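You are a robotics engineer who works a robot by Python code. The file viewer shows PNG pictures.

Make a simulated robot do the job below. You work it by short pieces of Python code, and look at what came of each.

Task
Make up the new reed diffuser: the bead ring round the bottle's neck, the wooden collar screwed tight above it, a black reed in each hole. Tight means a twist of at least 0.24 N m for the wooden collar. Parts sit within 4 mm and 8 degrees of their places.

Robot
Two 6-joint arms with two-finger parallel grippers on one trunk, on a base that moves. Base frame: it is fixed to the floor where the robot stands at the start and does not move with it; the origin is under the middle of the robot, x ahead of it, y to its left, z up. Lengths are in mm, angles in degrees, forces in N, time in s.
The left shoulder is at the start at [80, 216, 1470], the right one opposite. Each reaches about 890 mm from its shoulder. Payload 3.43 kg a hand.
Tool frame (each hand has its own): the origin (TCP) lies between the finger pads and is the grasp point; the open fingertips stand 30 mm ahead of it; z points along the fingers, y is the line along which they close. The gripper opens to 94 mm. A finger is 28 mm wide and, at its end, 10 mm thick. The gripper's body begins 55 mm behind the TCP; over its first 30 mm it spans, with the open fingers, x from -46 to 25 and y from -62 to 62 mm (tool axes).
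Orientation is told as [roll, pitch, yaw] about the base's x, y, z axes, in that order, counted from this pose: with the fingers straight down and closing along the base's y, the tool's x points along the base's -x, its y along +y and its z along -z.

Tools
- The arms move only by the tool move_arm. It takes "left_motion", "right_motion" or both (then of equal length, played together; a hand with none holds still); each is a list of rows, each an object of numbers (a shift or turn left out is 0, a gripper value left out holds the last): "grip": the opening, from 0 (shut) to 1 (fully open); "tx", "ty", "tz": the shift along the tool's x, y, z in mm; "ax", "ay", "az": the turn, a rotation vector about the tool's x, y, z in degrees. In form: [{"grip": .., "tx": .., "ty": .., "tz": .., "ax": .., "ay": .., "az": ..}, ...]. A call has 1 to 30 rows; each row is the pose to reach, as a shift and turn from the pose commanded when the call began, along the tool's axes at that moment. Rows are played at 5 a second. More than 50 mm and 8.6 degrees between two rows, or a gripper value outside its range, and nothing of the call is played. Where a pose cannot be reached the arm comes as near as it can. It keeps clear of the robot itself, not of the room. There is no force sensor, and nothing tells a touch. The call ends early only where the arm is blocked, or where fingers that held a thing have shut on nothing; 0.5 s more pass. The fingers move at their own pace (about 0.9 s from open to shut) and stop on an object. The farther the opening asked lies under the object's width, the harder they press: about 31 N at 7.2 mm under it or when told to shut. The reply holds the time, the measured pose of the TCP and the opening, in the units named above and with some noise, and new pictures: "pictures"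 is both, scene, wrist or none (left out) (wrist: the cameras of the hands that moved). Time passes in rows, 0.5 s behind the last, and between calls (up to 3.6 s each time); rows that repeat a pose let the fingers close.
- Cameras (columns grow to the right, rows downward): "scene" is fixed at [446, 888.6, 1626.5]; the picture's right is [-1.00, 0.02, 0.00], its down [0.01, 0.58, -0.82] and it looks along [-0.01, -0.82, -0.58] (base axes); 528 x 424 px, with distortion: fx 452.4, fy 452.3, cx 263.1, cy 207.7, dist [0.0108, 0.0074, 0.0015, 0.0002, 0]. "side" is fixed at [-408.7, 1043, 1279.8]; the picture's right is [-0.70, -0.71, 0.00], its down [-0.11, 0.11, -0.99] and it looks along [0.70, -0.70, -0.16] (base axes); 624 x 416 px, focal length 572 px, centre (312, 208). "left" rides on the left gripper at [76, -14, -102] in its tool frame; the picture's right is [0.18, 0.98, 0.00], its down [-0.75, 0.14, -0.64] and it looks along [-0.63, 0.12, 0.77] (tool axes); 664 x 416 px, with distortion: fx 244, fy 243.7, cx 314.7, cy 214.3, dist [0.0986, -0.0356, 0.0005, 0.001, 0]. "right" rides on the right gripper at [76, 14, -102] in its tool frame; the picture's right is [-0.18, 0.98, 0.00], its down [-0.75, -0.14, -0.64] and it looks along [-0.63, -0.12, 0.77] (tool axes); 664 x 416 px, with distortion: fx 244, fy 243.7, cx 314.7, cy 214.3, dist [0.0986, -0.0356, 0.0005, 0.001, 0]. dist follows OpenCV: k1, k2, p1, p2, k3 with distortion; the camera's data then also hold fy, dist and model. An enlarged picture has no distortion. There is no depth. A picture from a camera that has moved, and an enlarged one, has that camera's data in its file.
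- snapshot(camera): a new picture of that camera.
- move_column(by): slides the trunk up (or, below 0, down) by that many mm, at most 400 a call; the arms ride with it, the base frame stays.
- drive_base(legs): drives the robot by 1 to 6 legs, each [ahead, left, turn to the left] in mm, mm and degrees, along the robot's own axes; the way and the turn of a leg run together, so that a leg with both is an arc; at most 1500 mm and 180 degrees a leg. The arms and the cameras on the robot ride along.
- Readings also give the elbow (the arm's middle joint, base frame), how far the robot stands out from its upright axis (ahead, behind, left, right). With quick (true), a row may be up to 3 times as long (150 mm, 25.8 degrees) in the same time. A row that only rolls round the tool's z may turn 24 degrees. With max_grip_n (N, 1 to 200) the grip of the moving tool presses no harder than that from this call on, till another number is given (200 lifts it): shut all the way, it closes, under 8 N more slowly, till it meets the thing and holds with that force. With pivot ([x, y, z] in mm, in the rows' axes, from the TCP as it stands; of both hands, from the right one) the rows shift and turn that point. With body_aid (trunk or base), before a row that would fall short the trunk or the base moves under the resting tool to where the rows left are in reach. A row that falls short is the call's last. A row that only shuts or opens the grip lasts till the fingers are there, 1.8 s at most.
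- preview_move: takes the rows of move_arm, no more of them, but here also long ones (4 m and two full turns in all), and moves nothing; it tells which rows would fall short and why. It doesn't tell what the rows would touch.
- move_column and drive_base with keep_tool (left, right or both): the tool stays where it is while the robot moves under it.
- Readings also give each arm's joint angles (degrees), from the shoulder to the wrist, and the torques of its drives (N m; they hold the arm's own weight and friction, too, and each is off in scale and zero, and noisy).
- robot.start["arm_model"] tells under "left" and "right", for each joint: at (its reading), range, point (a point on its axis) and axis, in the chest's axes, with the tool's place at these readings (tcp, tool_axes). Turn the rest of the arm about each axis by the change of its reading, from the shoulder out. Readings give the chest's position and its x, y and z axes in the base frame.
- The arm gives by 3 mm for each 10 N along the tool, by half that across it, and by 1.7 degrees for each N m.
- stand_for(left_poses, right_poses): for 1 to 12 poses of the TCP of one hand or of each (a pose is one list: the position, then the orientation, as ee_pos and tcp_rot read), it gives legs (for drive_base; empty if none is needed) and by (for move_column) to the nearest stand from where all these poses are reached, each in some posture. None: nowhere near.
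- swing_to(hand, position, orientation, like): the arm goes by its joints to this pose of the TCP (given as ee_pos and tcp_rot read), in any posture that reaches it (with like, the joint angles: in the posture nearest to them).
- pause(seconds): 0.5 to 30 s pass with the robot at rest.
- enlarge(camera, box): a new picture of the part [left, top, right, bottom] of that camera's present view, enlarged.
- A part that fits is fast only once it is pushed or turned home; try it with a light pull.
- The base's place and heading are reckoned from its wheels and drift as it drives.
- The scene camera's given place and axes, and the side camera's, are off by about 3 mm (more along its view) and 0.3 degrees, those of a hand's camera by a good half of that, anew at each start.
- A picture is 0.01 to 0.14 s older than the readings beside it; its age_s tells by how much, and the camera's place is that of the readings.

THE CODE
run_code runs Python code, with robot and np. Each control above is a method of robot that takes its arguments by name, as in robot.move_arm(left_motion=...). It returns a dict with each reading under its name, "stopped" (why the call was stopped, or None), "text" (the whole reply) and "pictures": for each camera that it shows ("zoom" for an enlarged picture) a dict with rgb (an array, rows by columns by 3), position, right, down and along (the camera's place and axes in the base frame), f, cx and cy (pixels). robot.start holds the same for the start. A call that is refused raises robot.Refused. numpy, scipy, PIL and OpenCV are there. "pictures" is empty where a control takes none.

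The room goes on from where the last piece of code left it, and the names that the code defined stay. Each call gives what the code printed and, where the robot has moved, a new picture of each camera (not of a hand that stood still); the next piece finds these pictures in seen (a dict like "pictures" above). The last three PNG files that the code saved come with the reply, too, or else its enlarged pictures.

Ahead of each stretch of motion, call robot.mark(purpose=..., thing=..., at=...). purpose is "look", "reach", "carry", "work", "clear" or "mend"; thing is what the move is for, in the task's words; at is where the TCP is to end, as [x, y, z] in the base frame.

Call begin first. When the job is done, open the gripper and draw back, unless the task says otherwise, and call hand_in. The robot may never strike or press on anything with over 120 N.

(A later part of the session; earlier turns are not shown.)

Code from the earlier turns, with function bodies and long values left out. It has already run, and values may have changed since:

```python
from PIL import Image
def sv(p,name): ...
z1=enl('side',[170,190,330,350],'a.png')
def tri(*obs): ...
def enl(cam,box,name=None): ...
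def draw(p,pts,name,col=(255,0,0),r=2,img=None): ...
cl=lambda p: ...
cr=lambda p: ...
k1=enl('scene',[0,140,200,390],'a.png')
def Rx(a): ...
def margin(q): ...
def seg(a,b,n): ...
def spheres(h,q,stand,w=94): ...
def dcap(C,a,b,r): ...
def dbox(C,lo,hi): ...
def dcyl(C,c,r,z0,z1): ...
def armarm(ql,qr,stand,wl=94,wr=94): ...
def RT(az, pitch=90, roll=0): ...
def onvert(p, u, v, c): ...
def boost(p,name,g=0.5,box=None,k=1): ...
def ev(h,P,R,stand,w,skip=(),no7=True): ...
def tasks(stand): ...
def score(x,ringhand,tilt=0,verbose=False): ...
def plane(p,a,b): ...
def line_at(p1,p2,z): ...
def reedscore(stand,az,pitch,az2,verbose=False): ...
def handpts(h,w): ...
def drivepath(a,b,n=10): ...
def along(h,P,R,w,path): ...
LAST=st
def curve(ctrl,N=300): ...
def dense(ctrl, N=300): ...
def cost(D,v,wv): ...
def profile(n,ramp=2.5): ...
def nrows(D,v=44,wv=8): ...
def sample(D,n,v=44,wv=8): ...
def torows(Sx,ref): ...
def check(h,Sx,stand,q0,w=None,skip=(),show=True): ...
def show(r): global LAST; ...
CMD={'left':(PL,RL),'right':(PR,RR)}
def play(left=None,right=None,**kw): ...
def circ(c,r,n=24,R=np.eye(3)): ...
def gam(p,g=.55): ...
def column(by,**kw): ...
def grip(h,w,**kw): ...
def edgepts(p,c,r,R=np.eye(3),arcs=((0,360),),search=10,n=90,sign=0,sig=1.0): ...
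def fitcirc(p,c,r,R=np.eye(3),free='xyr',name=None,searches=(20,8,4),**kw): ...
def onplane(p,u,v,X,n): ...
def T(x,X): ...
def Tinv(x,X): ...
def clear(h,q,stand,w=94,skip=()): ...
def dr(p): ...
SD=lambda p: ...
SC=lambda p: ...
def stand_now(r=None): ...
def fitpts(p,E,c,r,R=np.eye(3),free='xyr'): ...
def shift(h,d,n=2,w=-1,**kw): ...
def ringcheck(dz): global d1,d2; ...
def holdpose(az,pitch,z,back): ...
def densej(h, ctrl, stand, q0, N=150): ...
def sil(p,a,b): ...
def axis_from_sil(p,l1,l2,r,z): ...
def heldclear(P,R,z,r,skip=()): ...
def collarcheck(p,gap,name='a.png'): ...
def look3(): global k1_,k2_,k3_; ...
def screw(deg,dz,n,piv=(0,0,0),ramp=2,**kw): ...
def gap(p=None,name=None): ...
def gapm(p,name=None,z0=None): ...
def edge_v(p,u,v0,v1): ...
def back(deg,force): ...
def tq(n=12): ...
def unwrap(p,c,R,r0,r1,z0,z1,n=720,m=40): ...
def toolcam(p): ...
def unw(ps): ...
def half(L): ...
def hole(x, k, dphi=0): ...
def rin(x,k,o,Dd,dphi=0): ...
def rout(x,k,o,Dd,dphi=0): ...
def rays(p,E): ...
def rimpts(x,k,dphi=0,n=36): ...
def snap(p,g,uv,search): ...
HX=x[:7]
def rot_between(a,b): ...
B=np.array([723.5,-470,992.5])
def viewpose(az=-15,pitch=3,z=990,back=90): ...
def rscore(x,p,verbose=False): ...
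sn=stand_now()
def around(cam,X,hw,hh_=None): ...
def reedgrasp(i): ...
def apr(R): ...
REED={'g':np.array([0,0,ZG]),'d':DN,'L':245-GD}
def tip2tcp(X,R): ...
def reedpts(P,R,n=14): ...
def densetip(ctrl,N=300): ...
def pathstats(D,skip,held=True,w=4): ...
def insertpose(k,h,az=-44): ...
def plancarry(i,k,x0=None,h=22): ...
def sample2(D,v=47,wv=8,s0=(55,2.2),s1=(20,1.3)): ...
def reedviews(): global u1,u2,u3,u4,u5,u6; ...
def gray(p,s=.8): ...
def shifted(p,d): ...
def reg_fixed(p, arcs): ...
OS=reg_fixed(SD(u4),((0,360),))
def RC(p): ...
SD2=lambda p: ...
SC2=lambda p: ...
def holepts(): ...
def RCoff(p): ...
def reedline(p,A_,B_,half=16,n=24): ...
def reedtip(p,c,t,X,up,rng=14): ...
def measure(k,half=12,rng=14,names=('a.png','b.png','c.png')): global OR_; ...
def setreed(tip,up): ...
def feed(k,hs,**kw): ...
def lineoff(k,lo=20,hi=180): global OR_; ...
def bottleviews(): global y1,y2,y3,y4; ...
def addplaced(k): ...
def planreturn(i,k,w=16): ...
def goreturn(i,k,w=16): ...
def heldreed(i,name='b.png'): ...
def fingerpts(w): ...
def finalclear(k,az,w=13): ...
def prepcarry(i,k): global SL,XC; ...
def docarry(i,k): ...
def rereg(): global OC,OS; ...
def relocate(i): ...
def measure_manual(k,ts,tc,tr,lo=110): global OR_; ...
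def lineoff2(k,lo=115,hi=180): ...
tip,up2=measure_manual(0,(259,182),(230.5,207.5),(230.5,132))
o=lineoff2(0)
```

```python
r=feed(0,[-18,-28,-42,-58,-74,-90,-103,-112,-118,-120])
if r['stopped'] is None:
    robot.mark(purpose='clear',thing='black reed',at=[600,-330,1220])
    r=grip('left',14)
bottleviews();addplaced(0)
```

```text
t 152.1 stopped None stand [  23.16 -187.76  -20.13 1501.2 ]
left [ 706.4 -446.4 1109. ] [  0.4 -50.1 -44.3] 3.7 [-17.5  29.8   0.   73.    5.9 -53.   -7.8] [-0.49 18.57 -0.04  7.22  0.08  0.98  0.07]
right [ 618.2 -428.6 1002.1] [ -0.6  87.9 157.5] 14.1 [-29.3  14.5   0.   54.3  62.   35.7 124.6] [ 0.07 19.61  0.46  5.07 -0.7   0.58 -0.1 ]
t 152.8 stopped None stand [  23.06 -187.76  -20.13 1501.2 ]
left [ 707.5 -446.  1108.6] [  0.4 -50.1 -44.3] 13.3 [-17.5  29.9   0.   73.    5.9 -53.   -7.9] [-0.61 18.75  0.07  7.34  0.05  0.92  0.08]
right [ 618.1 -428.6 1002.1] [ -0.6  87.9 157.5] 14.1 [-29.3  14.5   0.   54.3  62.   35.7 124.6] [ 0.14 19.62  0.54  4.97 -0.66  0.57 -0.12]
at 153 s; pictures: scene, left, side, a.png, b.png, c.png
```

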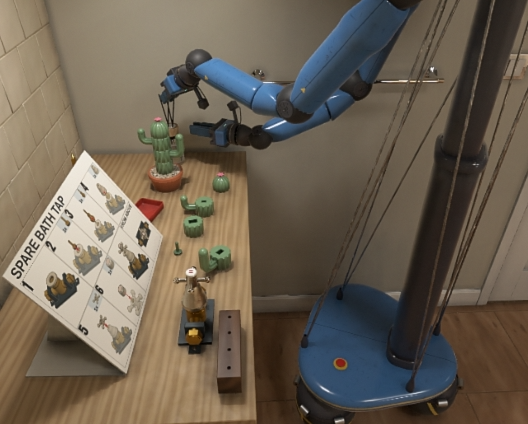

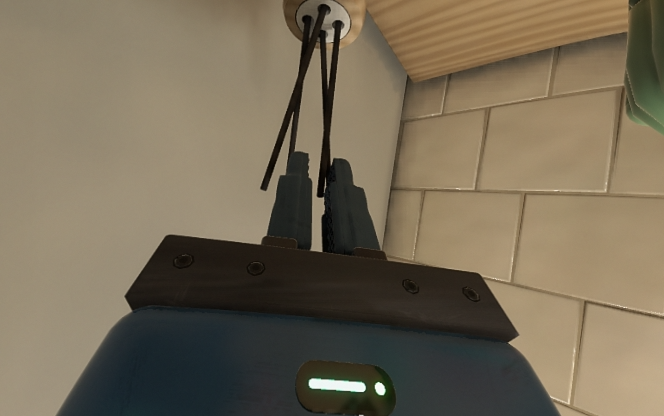

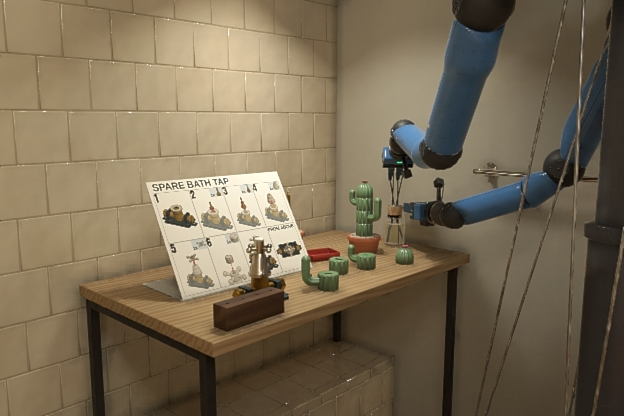

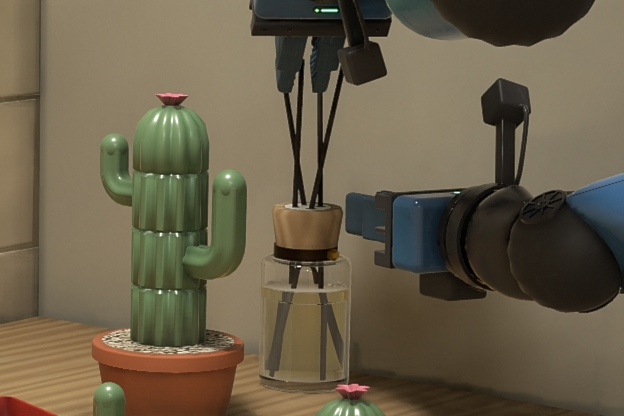

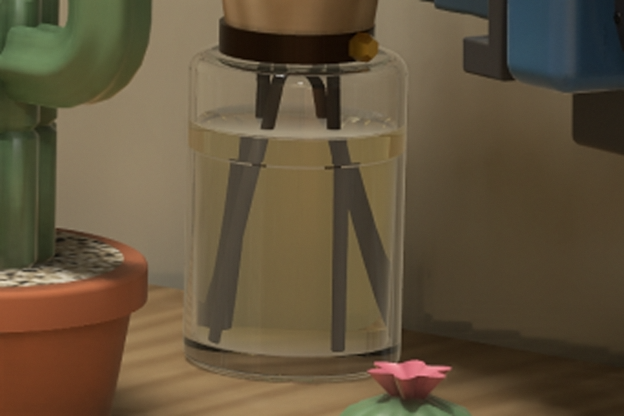

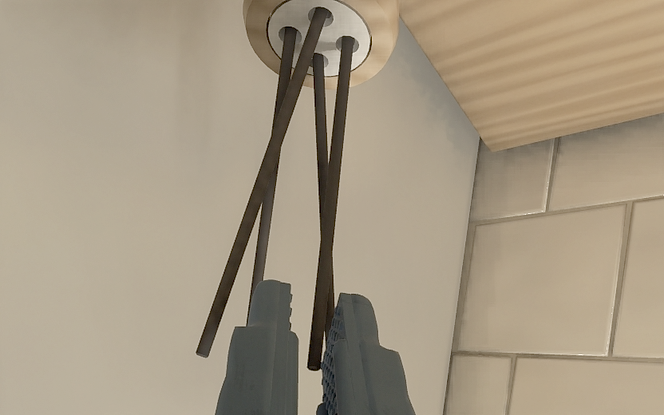

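```python
P,R=CMD['left'];a=hole(HX,0)[1][:,2];a0=apr(R);bk=np.array([-.72,.69,0])
DL=dense([[*P,*a0,14],[*(P+35*a+8*bk),*a0,14],[*(P+60*a+50*bk),a0[0],43,0,20],[610,-345,1200,-44,48,0,94]])
PR_,RR_=CMD['right'];DR=[(PR_-45*k*RR_[:,2],RR_,94) for k in np.linspace(0,1,50)]
SL=sample2(DL,40,s0=(20,1.5),s1=(5,1));SR=sample(DR,len(SL))
QL=check('left',SL,sn,LAST['left_joint angles']);QR=check('right',SR,sn,LAST['right_joint angles']);aa=min(armarm(a_,b_,sn,94,94) for a_,b_ in zip(QL,QR));print(aa)
pv=robot.preview_move(left_motion=torows(SL,CMD['left']),right_motion=torows(SR,CMD['right']))['text'];print(pv)
if pv.startswith('every') and aa>15:
    robot.mark(purpose='clear',thing='reed diffuser',at=[610,-345,1200])
    r=play(SL,SR,max_grip_n=200)
    fs=around('side',B+[0,0,55],24);fc=around('scene',B+[0,0,55],23);fl_=enl('left',[230,0,430,140])
    sv(fs,'a.png');sv(fc,'b.png');sv(fl_,'c.png')
```

```text
left 7 rows; joint margin 25.3 step 9 [((4.4, 132), 'placed0'), ((8.3, 104), 'placed3'), ((9.1, 128), 'placed1'), ((19.9, 101), 'placed2'), ((68.4, 84), 'cactus')] end [-14.86  18.77   0.   112.61   6.01 -89.74  -6.75]
right 7 rows; joint margin 36.0 step 2 [((52.4, 10), 'rail'), ((53.4, 122), 'cactus'), ((64.7, 89), 'smallc'), ((65.1, 134), 'wall'), ((72.9, 101), 'bottle')] end [-32.93   7.43   0.    64.09  68.23  37.79 118.2 ]
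48.20526776667913
every row is in reach
t 154.7 stopped None stand [  23.86 -186.56  -20.13 1499.9 ]
left [ 606.5 -345.6 1199.7] [ -0.3 -42.2 -43.8] 93.3 [-15.1  18.3   0.  113.4   5.9 -89.9  -6.3] [-0.13 14.07 -0.26  5.79  0.09  0.64  0.05]
right [ 578.3 -411.2 1004.4] [ -2.4  88.  155.7] 93.7 [-32.8   7.3   0.   64.5  68.5  37.6 118. ] [ 0.66 16.42  0.45  4.96 -0.91  0.5  -0.05]
at 155 s; pictures: scene, right, left, side, a.png, b.png, c.png
```

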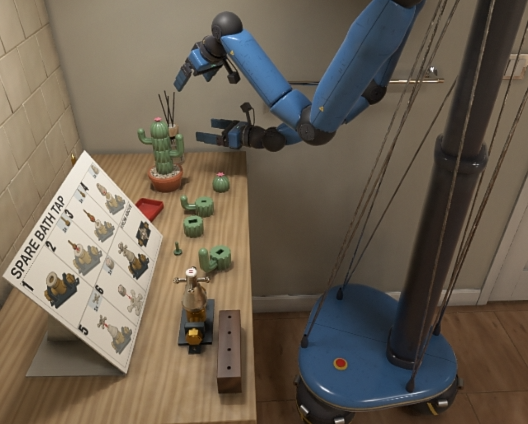

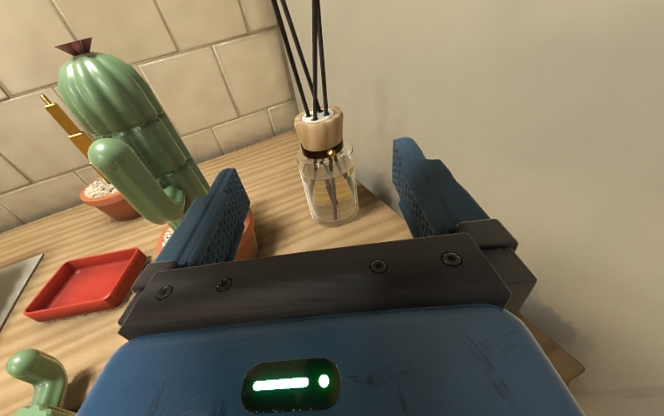

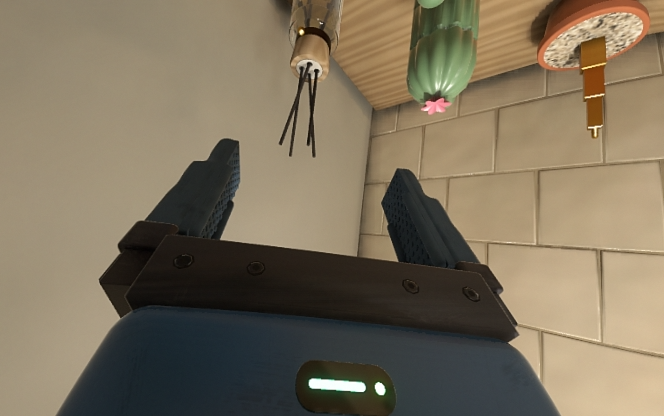

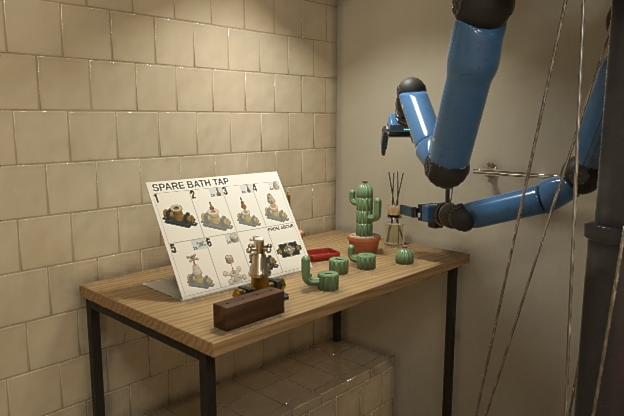

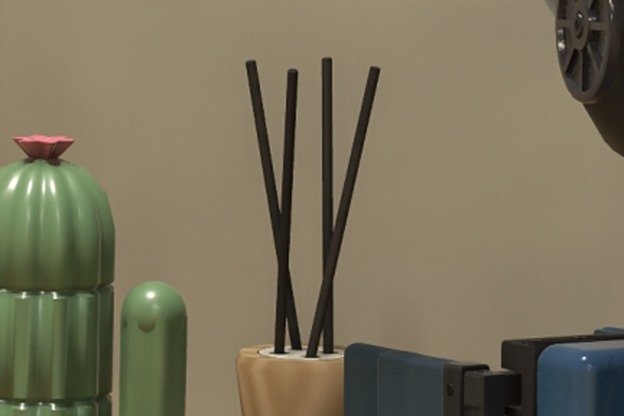

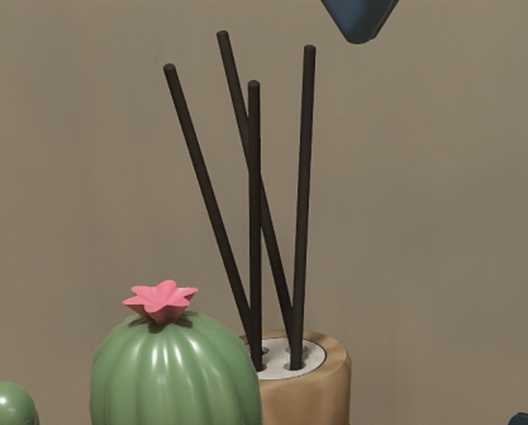

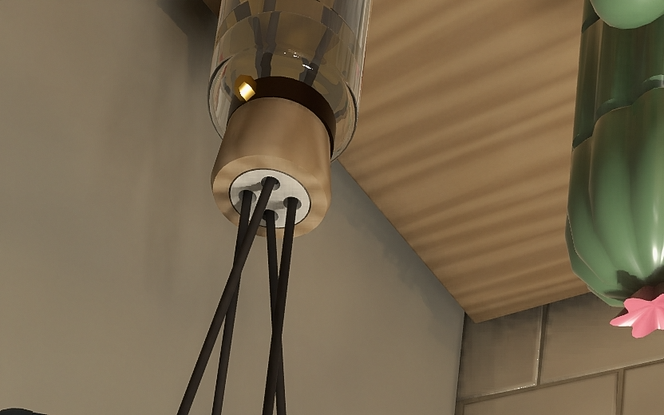

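```python
for k,us,uc in((1,(250.5,61.5),(169.5,67)),(0,(292.5,70),(254,83)),(2,(327,58.5),(222.5,34)),(3,(375,68),(310,47.5))):
    X,e=tri((SD2(fs),*us),(SC2(fc),*uc));M,A=hole(HX,k);d=X-B-M;a=A[:,2]
    print(k,X,e,'out %.1f'%np.linalg.norm(d),'angle to hole axis %.1f'%np.degrees(np.arccos(d@a/np.linalg.norm(d))),'top offset',d-(d@a)*a)
n1=enl('scene',[0,140,200,390]);n2=enl('side',[170,190,330,350]);n3=enl('right',[270,90,380,230])
Image.fromarray(np.hstack([k1['rgb'],n1['rgb']])).save('a.png');Image.fromarray(np.hstack([z1['rgb'],n2['rgb']])).save('b.png');boost(n3,'c.png',.8,box=(150,0,520,415),k=2)
```

```text
1 [ 744.19 -459.09 1103.44] [0.18, 0.18] out 113.1 angle to hole axis 1.5 top offset [ 0.36  2.93 -0.42]
0 [ 713.63 -445.4  1103.24] [0.13, 0.13] out 113.3 angle to hole axis 2.4 top offset [-1.88  4.25 -0.75]
2 [ 731.64 -489.88 1103.39] [0.03, 0.03] out 112.6 angle to hole axis 0.2 top offset [0.23 0.4  0.02]
3 [ 700.12 -478.23 1102.89] [0.13, 0.13] out 112.6 angle to hole axis 1.6 top offset [-3.12 -0.32 -0.41]
at 155 s; pictures: a.png, b.png, c.png
```

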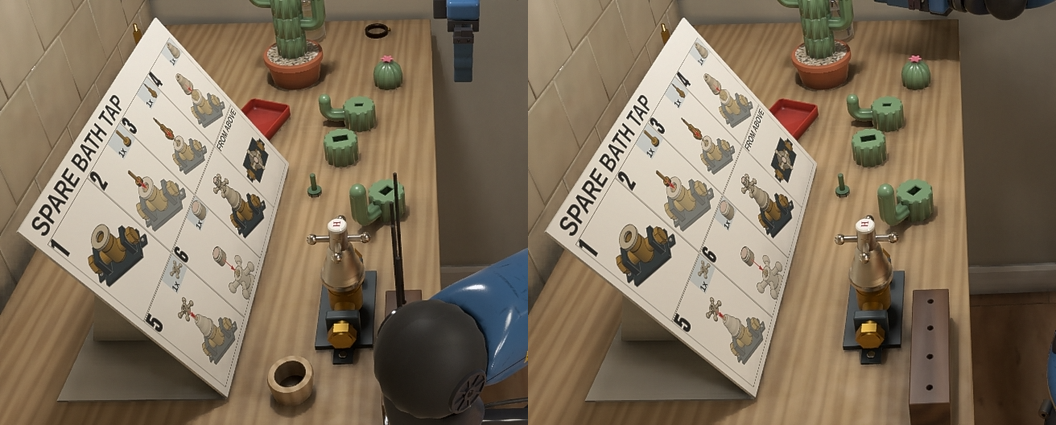

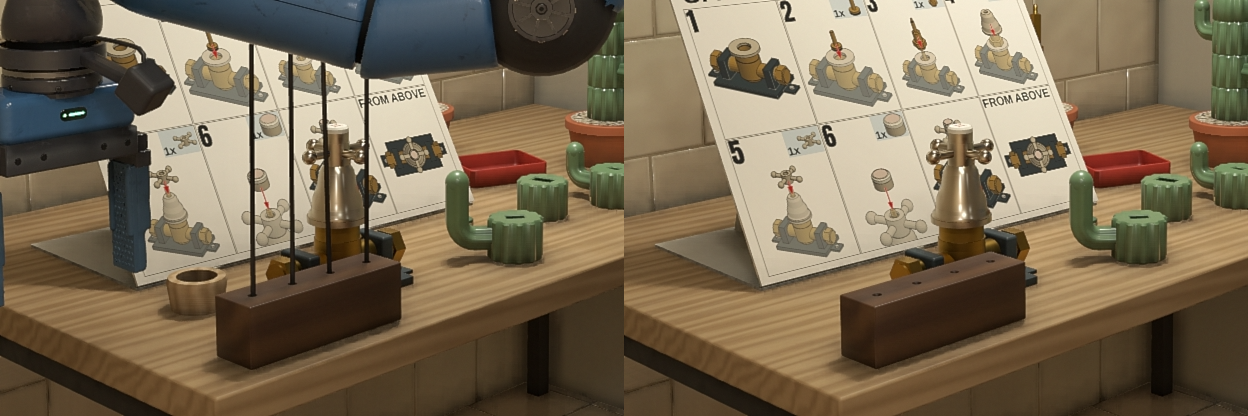

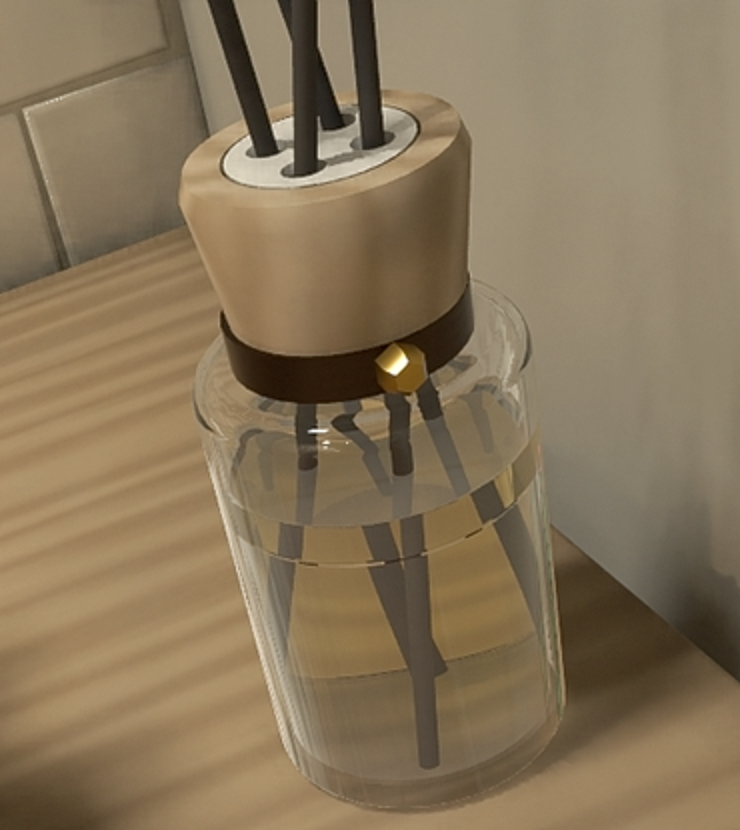

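```python
fl2=enl('left',[255,40,355,170]);fr2=enl('right',[255,0,365,130]);fr3=enl('right',[290,85,348,135]);fl3=enl('left',[285,50,335,90])
pL=cl(fl3);oL=reg_fixed(pL,((0,360),));print(oL);pR=cr(fr3);oR=reg_fixed(pR,((0,360),));print(oR)
for p,o in((pL,oL),(pR,oR)):
    F=fitcirc(shifted(p,o),B,17.0,free='xyz',searches=(4,2.5),sign=-1);print(F[0]-B,F[3]);o+=B-F[0]
LC=lambda p:shifted(cl(p),oL);RC3=lambda p:shifted(cr(p),oR)
def axes(): return [B+hole(HX,k)[0]+h*hole(HX,k)[1][:,2] for k in range(4) for h in(0,20,40,60,80,100,112.5)]+circ(B,17)
Image.fromarray(draw(LC(fl2),axes(),None,r=1,img=gam(fl2,.7))[:,160:500]).resize((1020,1245),Image.BICUBIC).save('a.png')
Image.fromarray(draw(RC3(fr2),axes(),None,r=1,img=gam(fr2,.7))[:,160:500]).resize((1020,1245),Image.BICUBIC).save('b.png')
for k in range(4):
    M,A=hole(HX,k);a=A[:,2];pl=[];inf=[]
    for p,l,h in((SD2(fs),8,108),(SC2(fc),15,108),(LC(fl2),20,108),(RC3(fr2),10,85)):
        try:
            c,t,n,e=reedline(p,B+M+h*a,B+M+l*a,7.5,60);inf.append((n,round(e,2)))
            if e<.3 and n>12: pl.append(plane(p,c,c+100*t))
        except Exception as ex: inf.append('x')
    N=np.array([x[0] for x in pl]);d=np.array([x[1] for x in pl]);o=[]
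    for h in(-127,0,112):
        X=B+M+h*a;x=np.linalg.lstsq(N@A[:,:2],d-N@X,rcond=None)[0];o.append(x)
    print(k,inf,'foot',o[0],round(np.linalg.norm(o[0]),1),'mouth',o[1],'top',o[2],round(np.linalg.norm(o[2]),1),'resid',N@A[:,:2]@x-(d-N@X))
```

```text
[ 0.56  0.84 -0.4 ]
[1.59 1.52 1.39]
[-0.43 -0.49 -0.13] 0.049
[-1.23  0.85  0.42] 0.036
0 [(42, 0.06), (32, 0.18), (33, 0.16), (57, 0.09)] foot [-0.85  1.45] 1.7 mouth [ 1.18 -0.06] top [ 2.97 -1.4 ] 3.3 resid [-0.33  0.3  -0.17  0.29]
1 [(25, 0.15), (49, 0.07), (19, 0.36), (47, 0.1)] foot [-0.14  0.36] 0.4 mouth [0.97 0.11] top [ 1.95 -0.11] 2.0 resid [-0.48  0.33  0.22]
2 [(41, 0.04), (28, 0.12), (42, 0.16), (20, 1.25)] foot [-0.08  0.11] 0.1 mouth [0.38 0.16] top [0.78 0.21] 0.8 resid [-0.28  0.07  0.21]
3 [(31, 0.07), (46, 0.11), (41, 0.13), (19, 0.09)] foot [-1.97 -0.67] 2.1 mouth [ 0.7  -0.56] top [ 3.06 -0.46] 3.1 resid [-0.4   0.36 -0.2   0.33]
at 155 s; pictures: a.png, b.png
```

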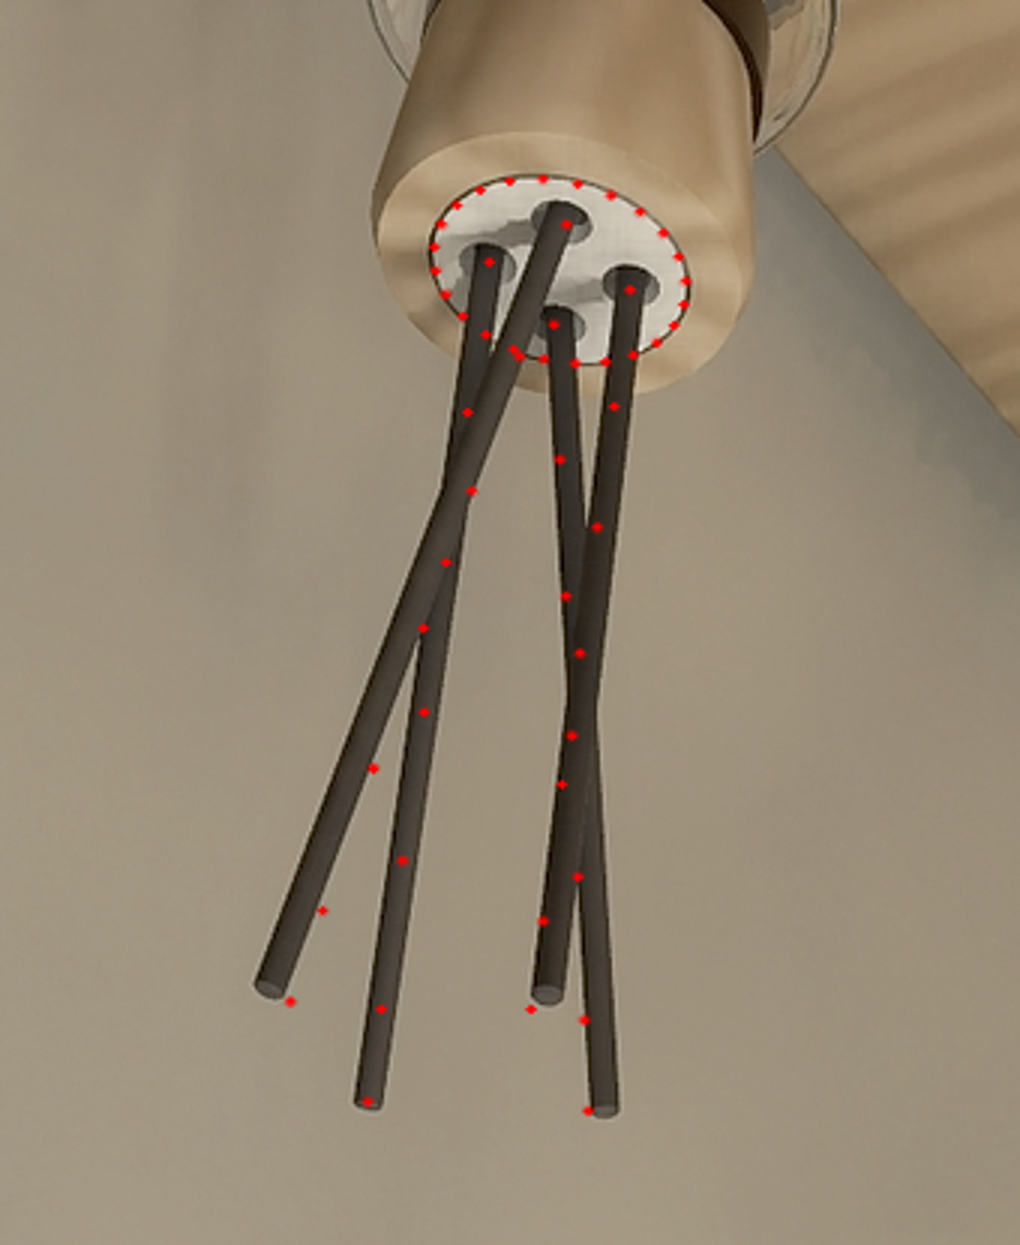

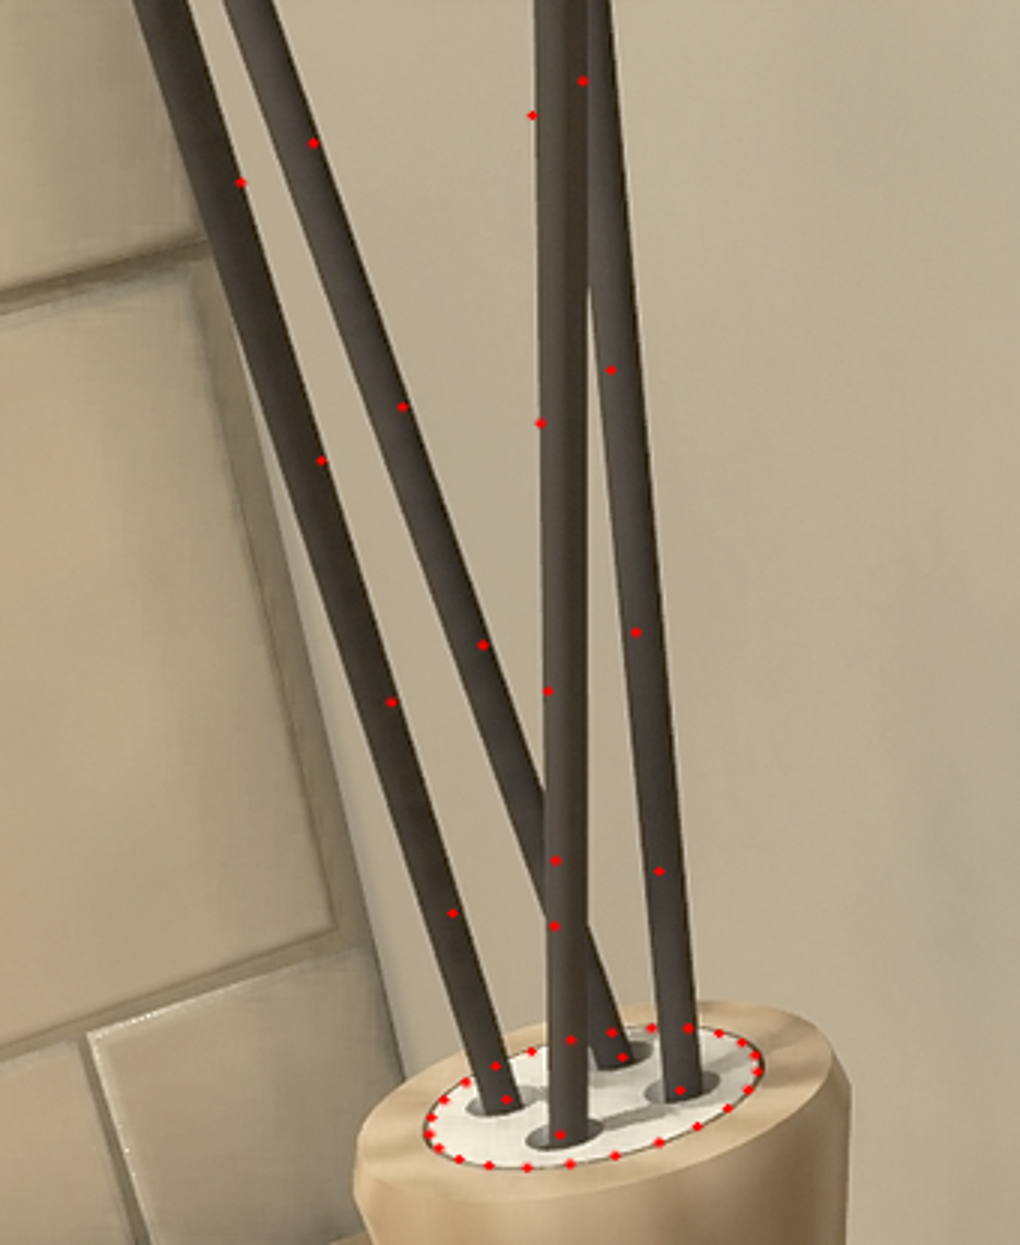

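Request:
hand_in()

```text
Handed in.
```

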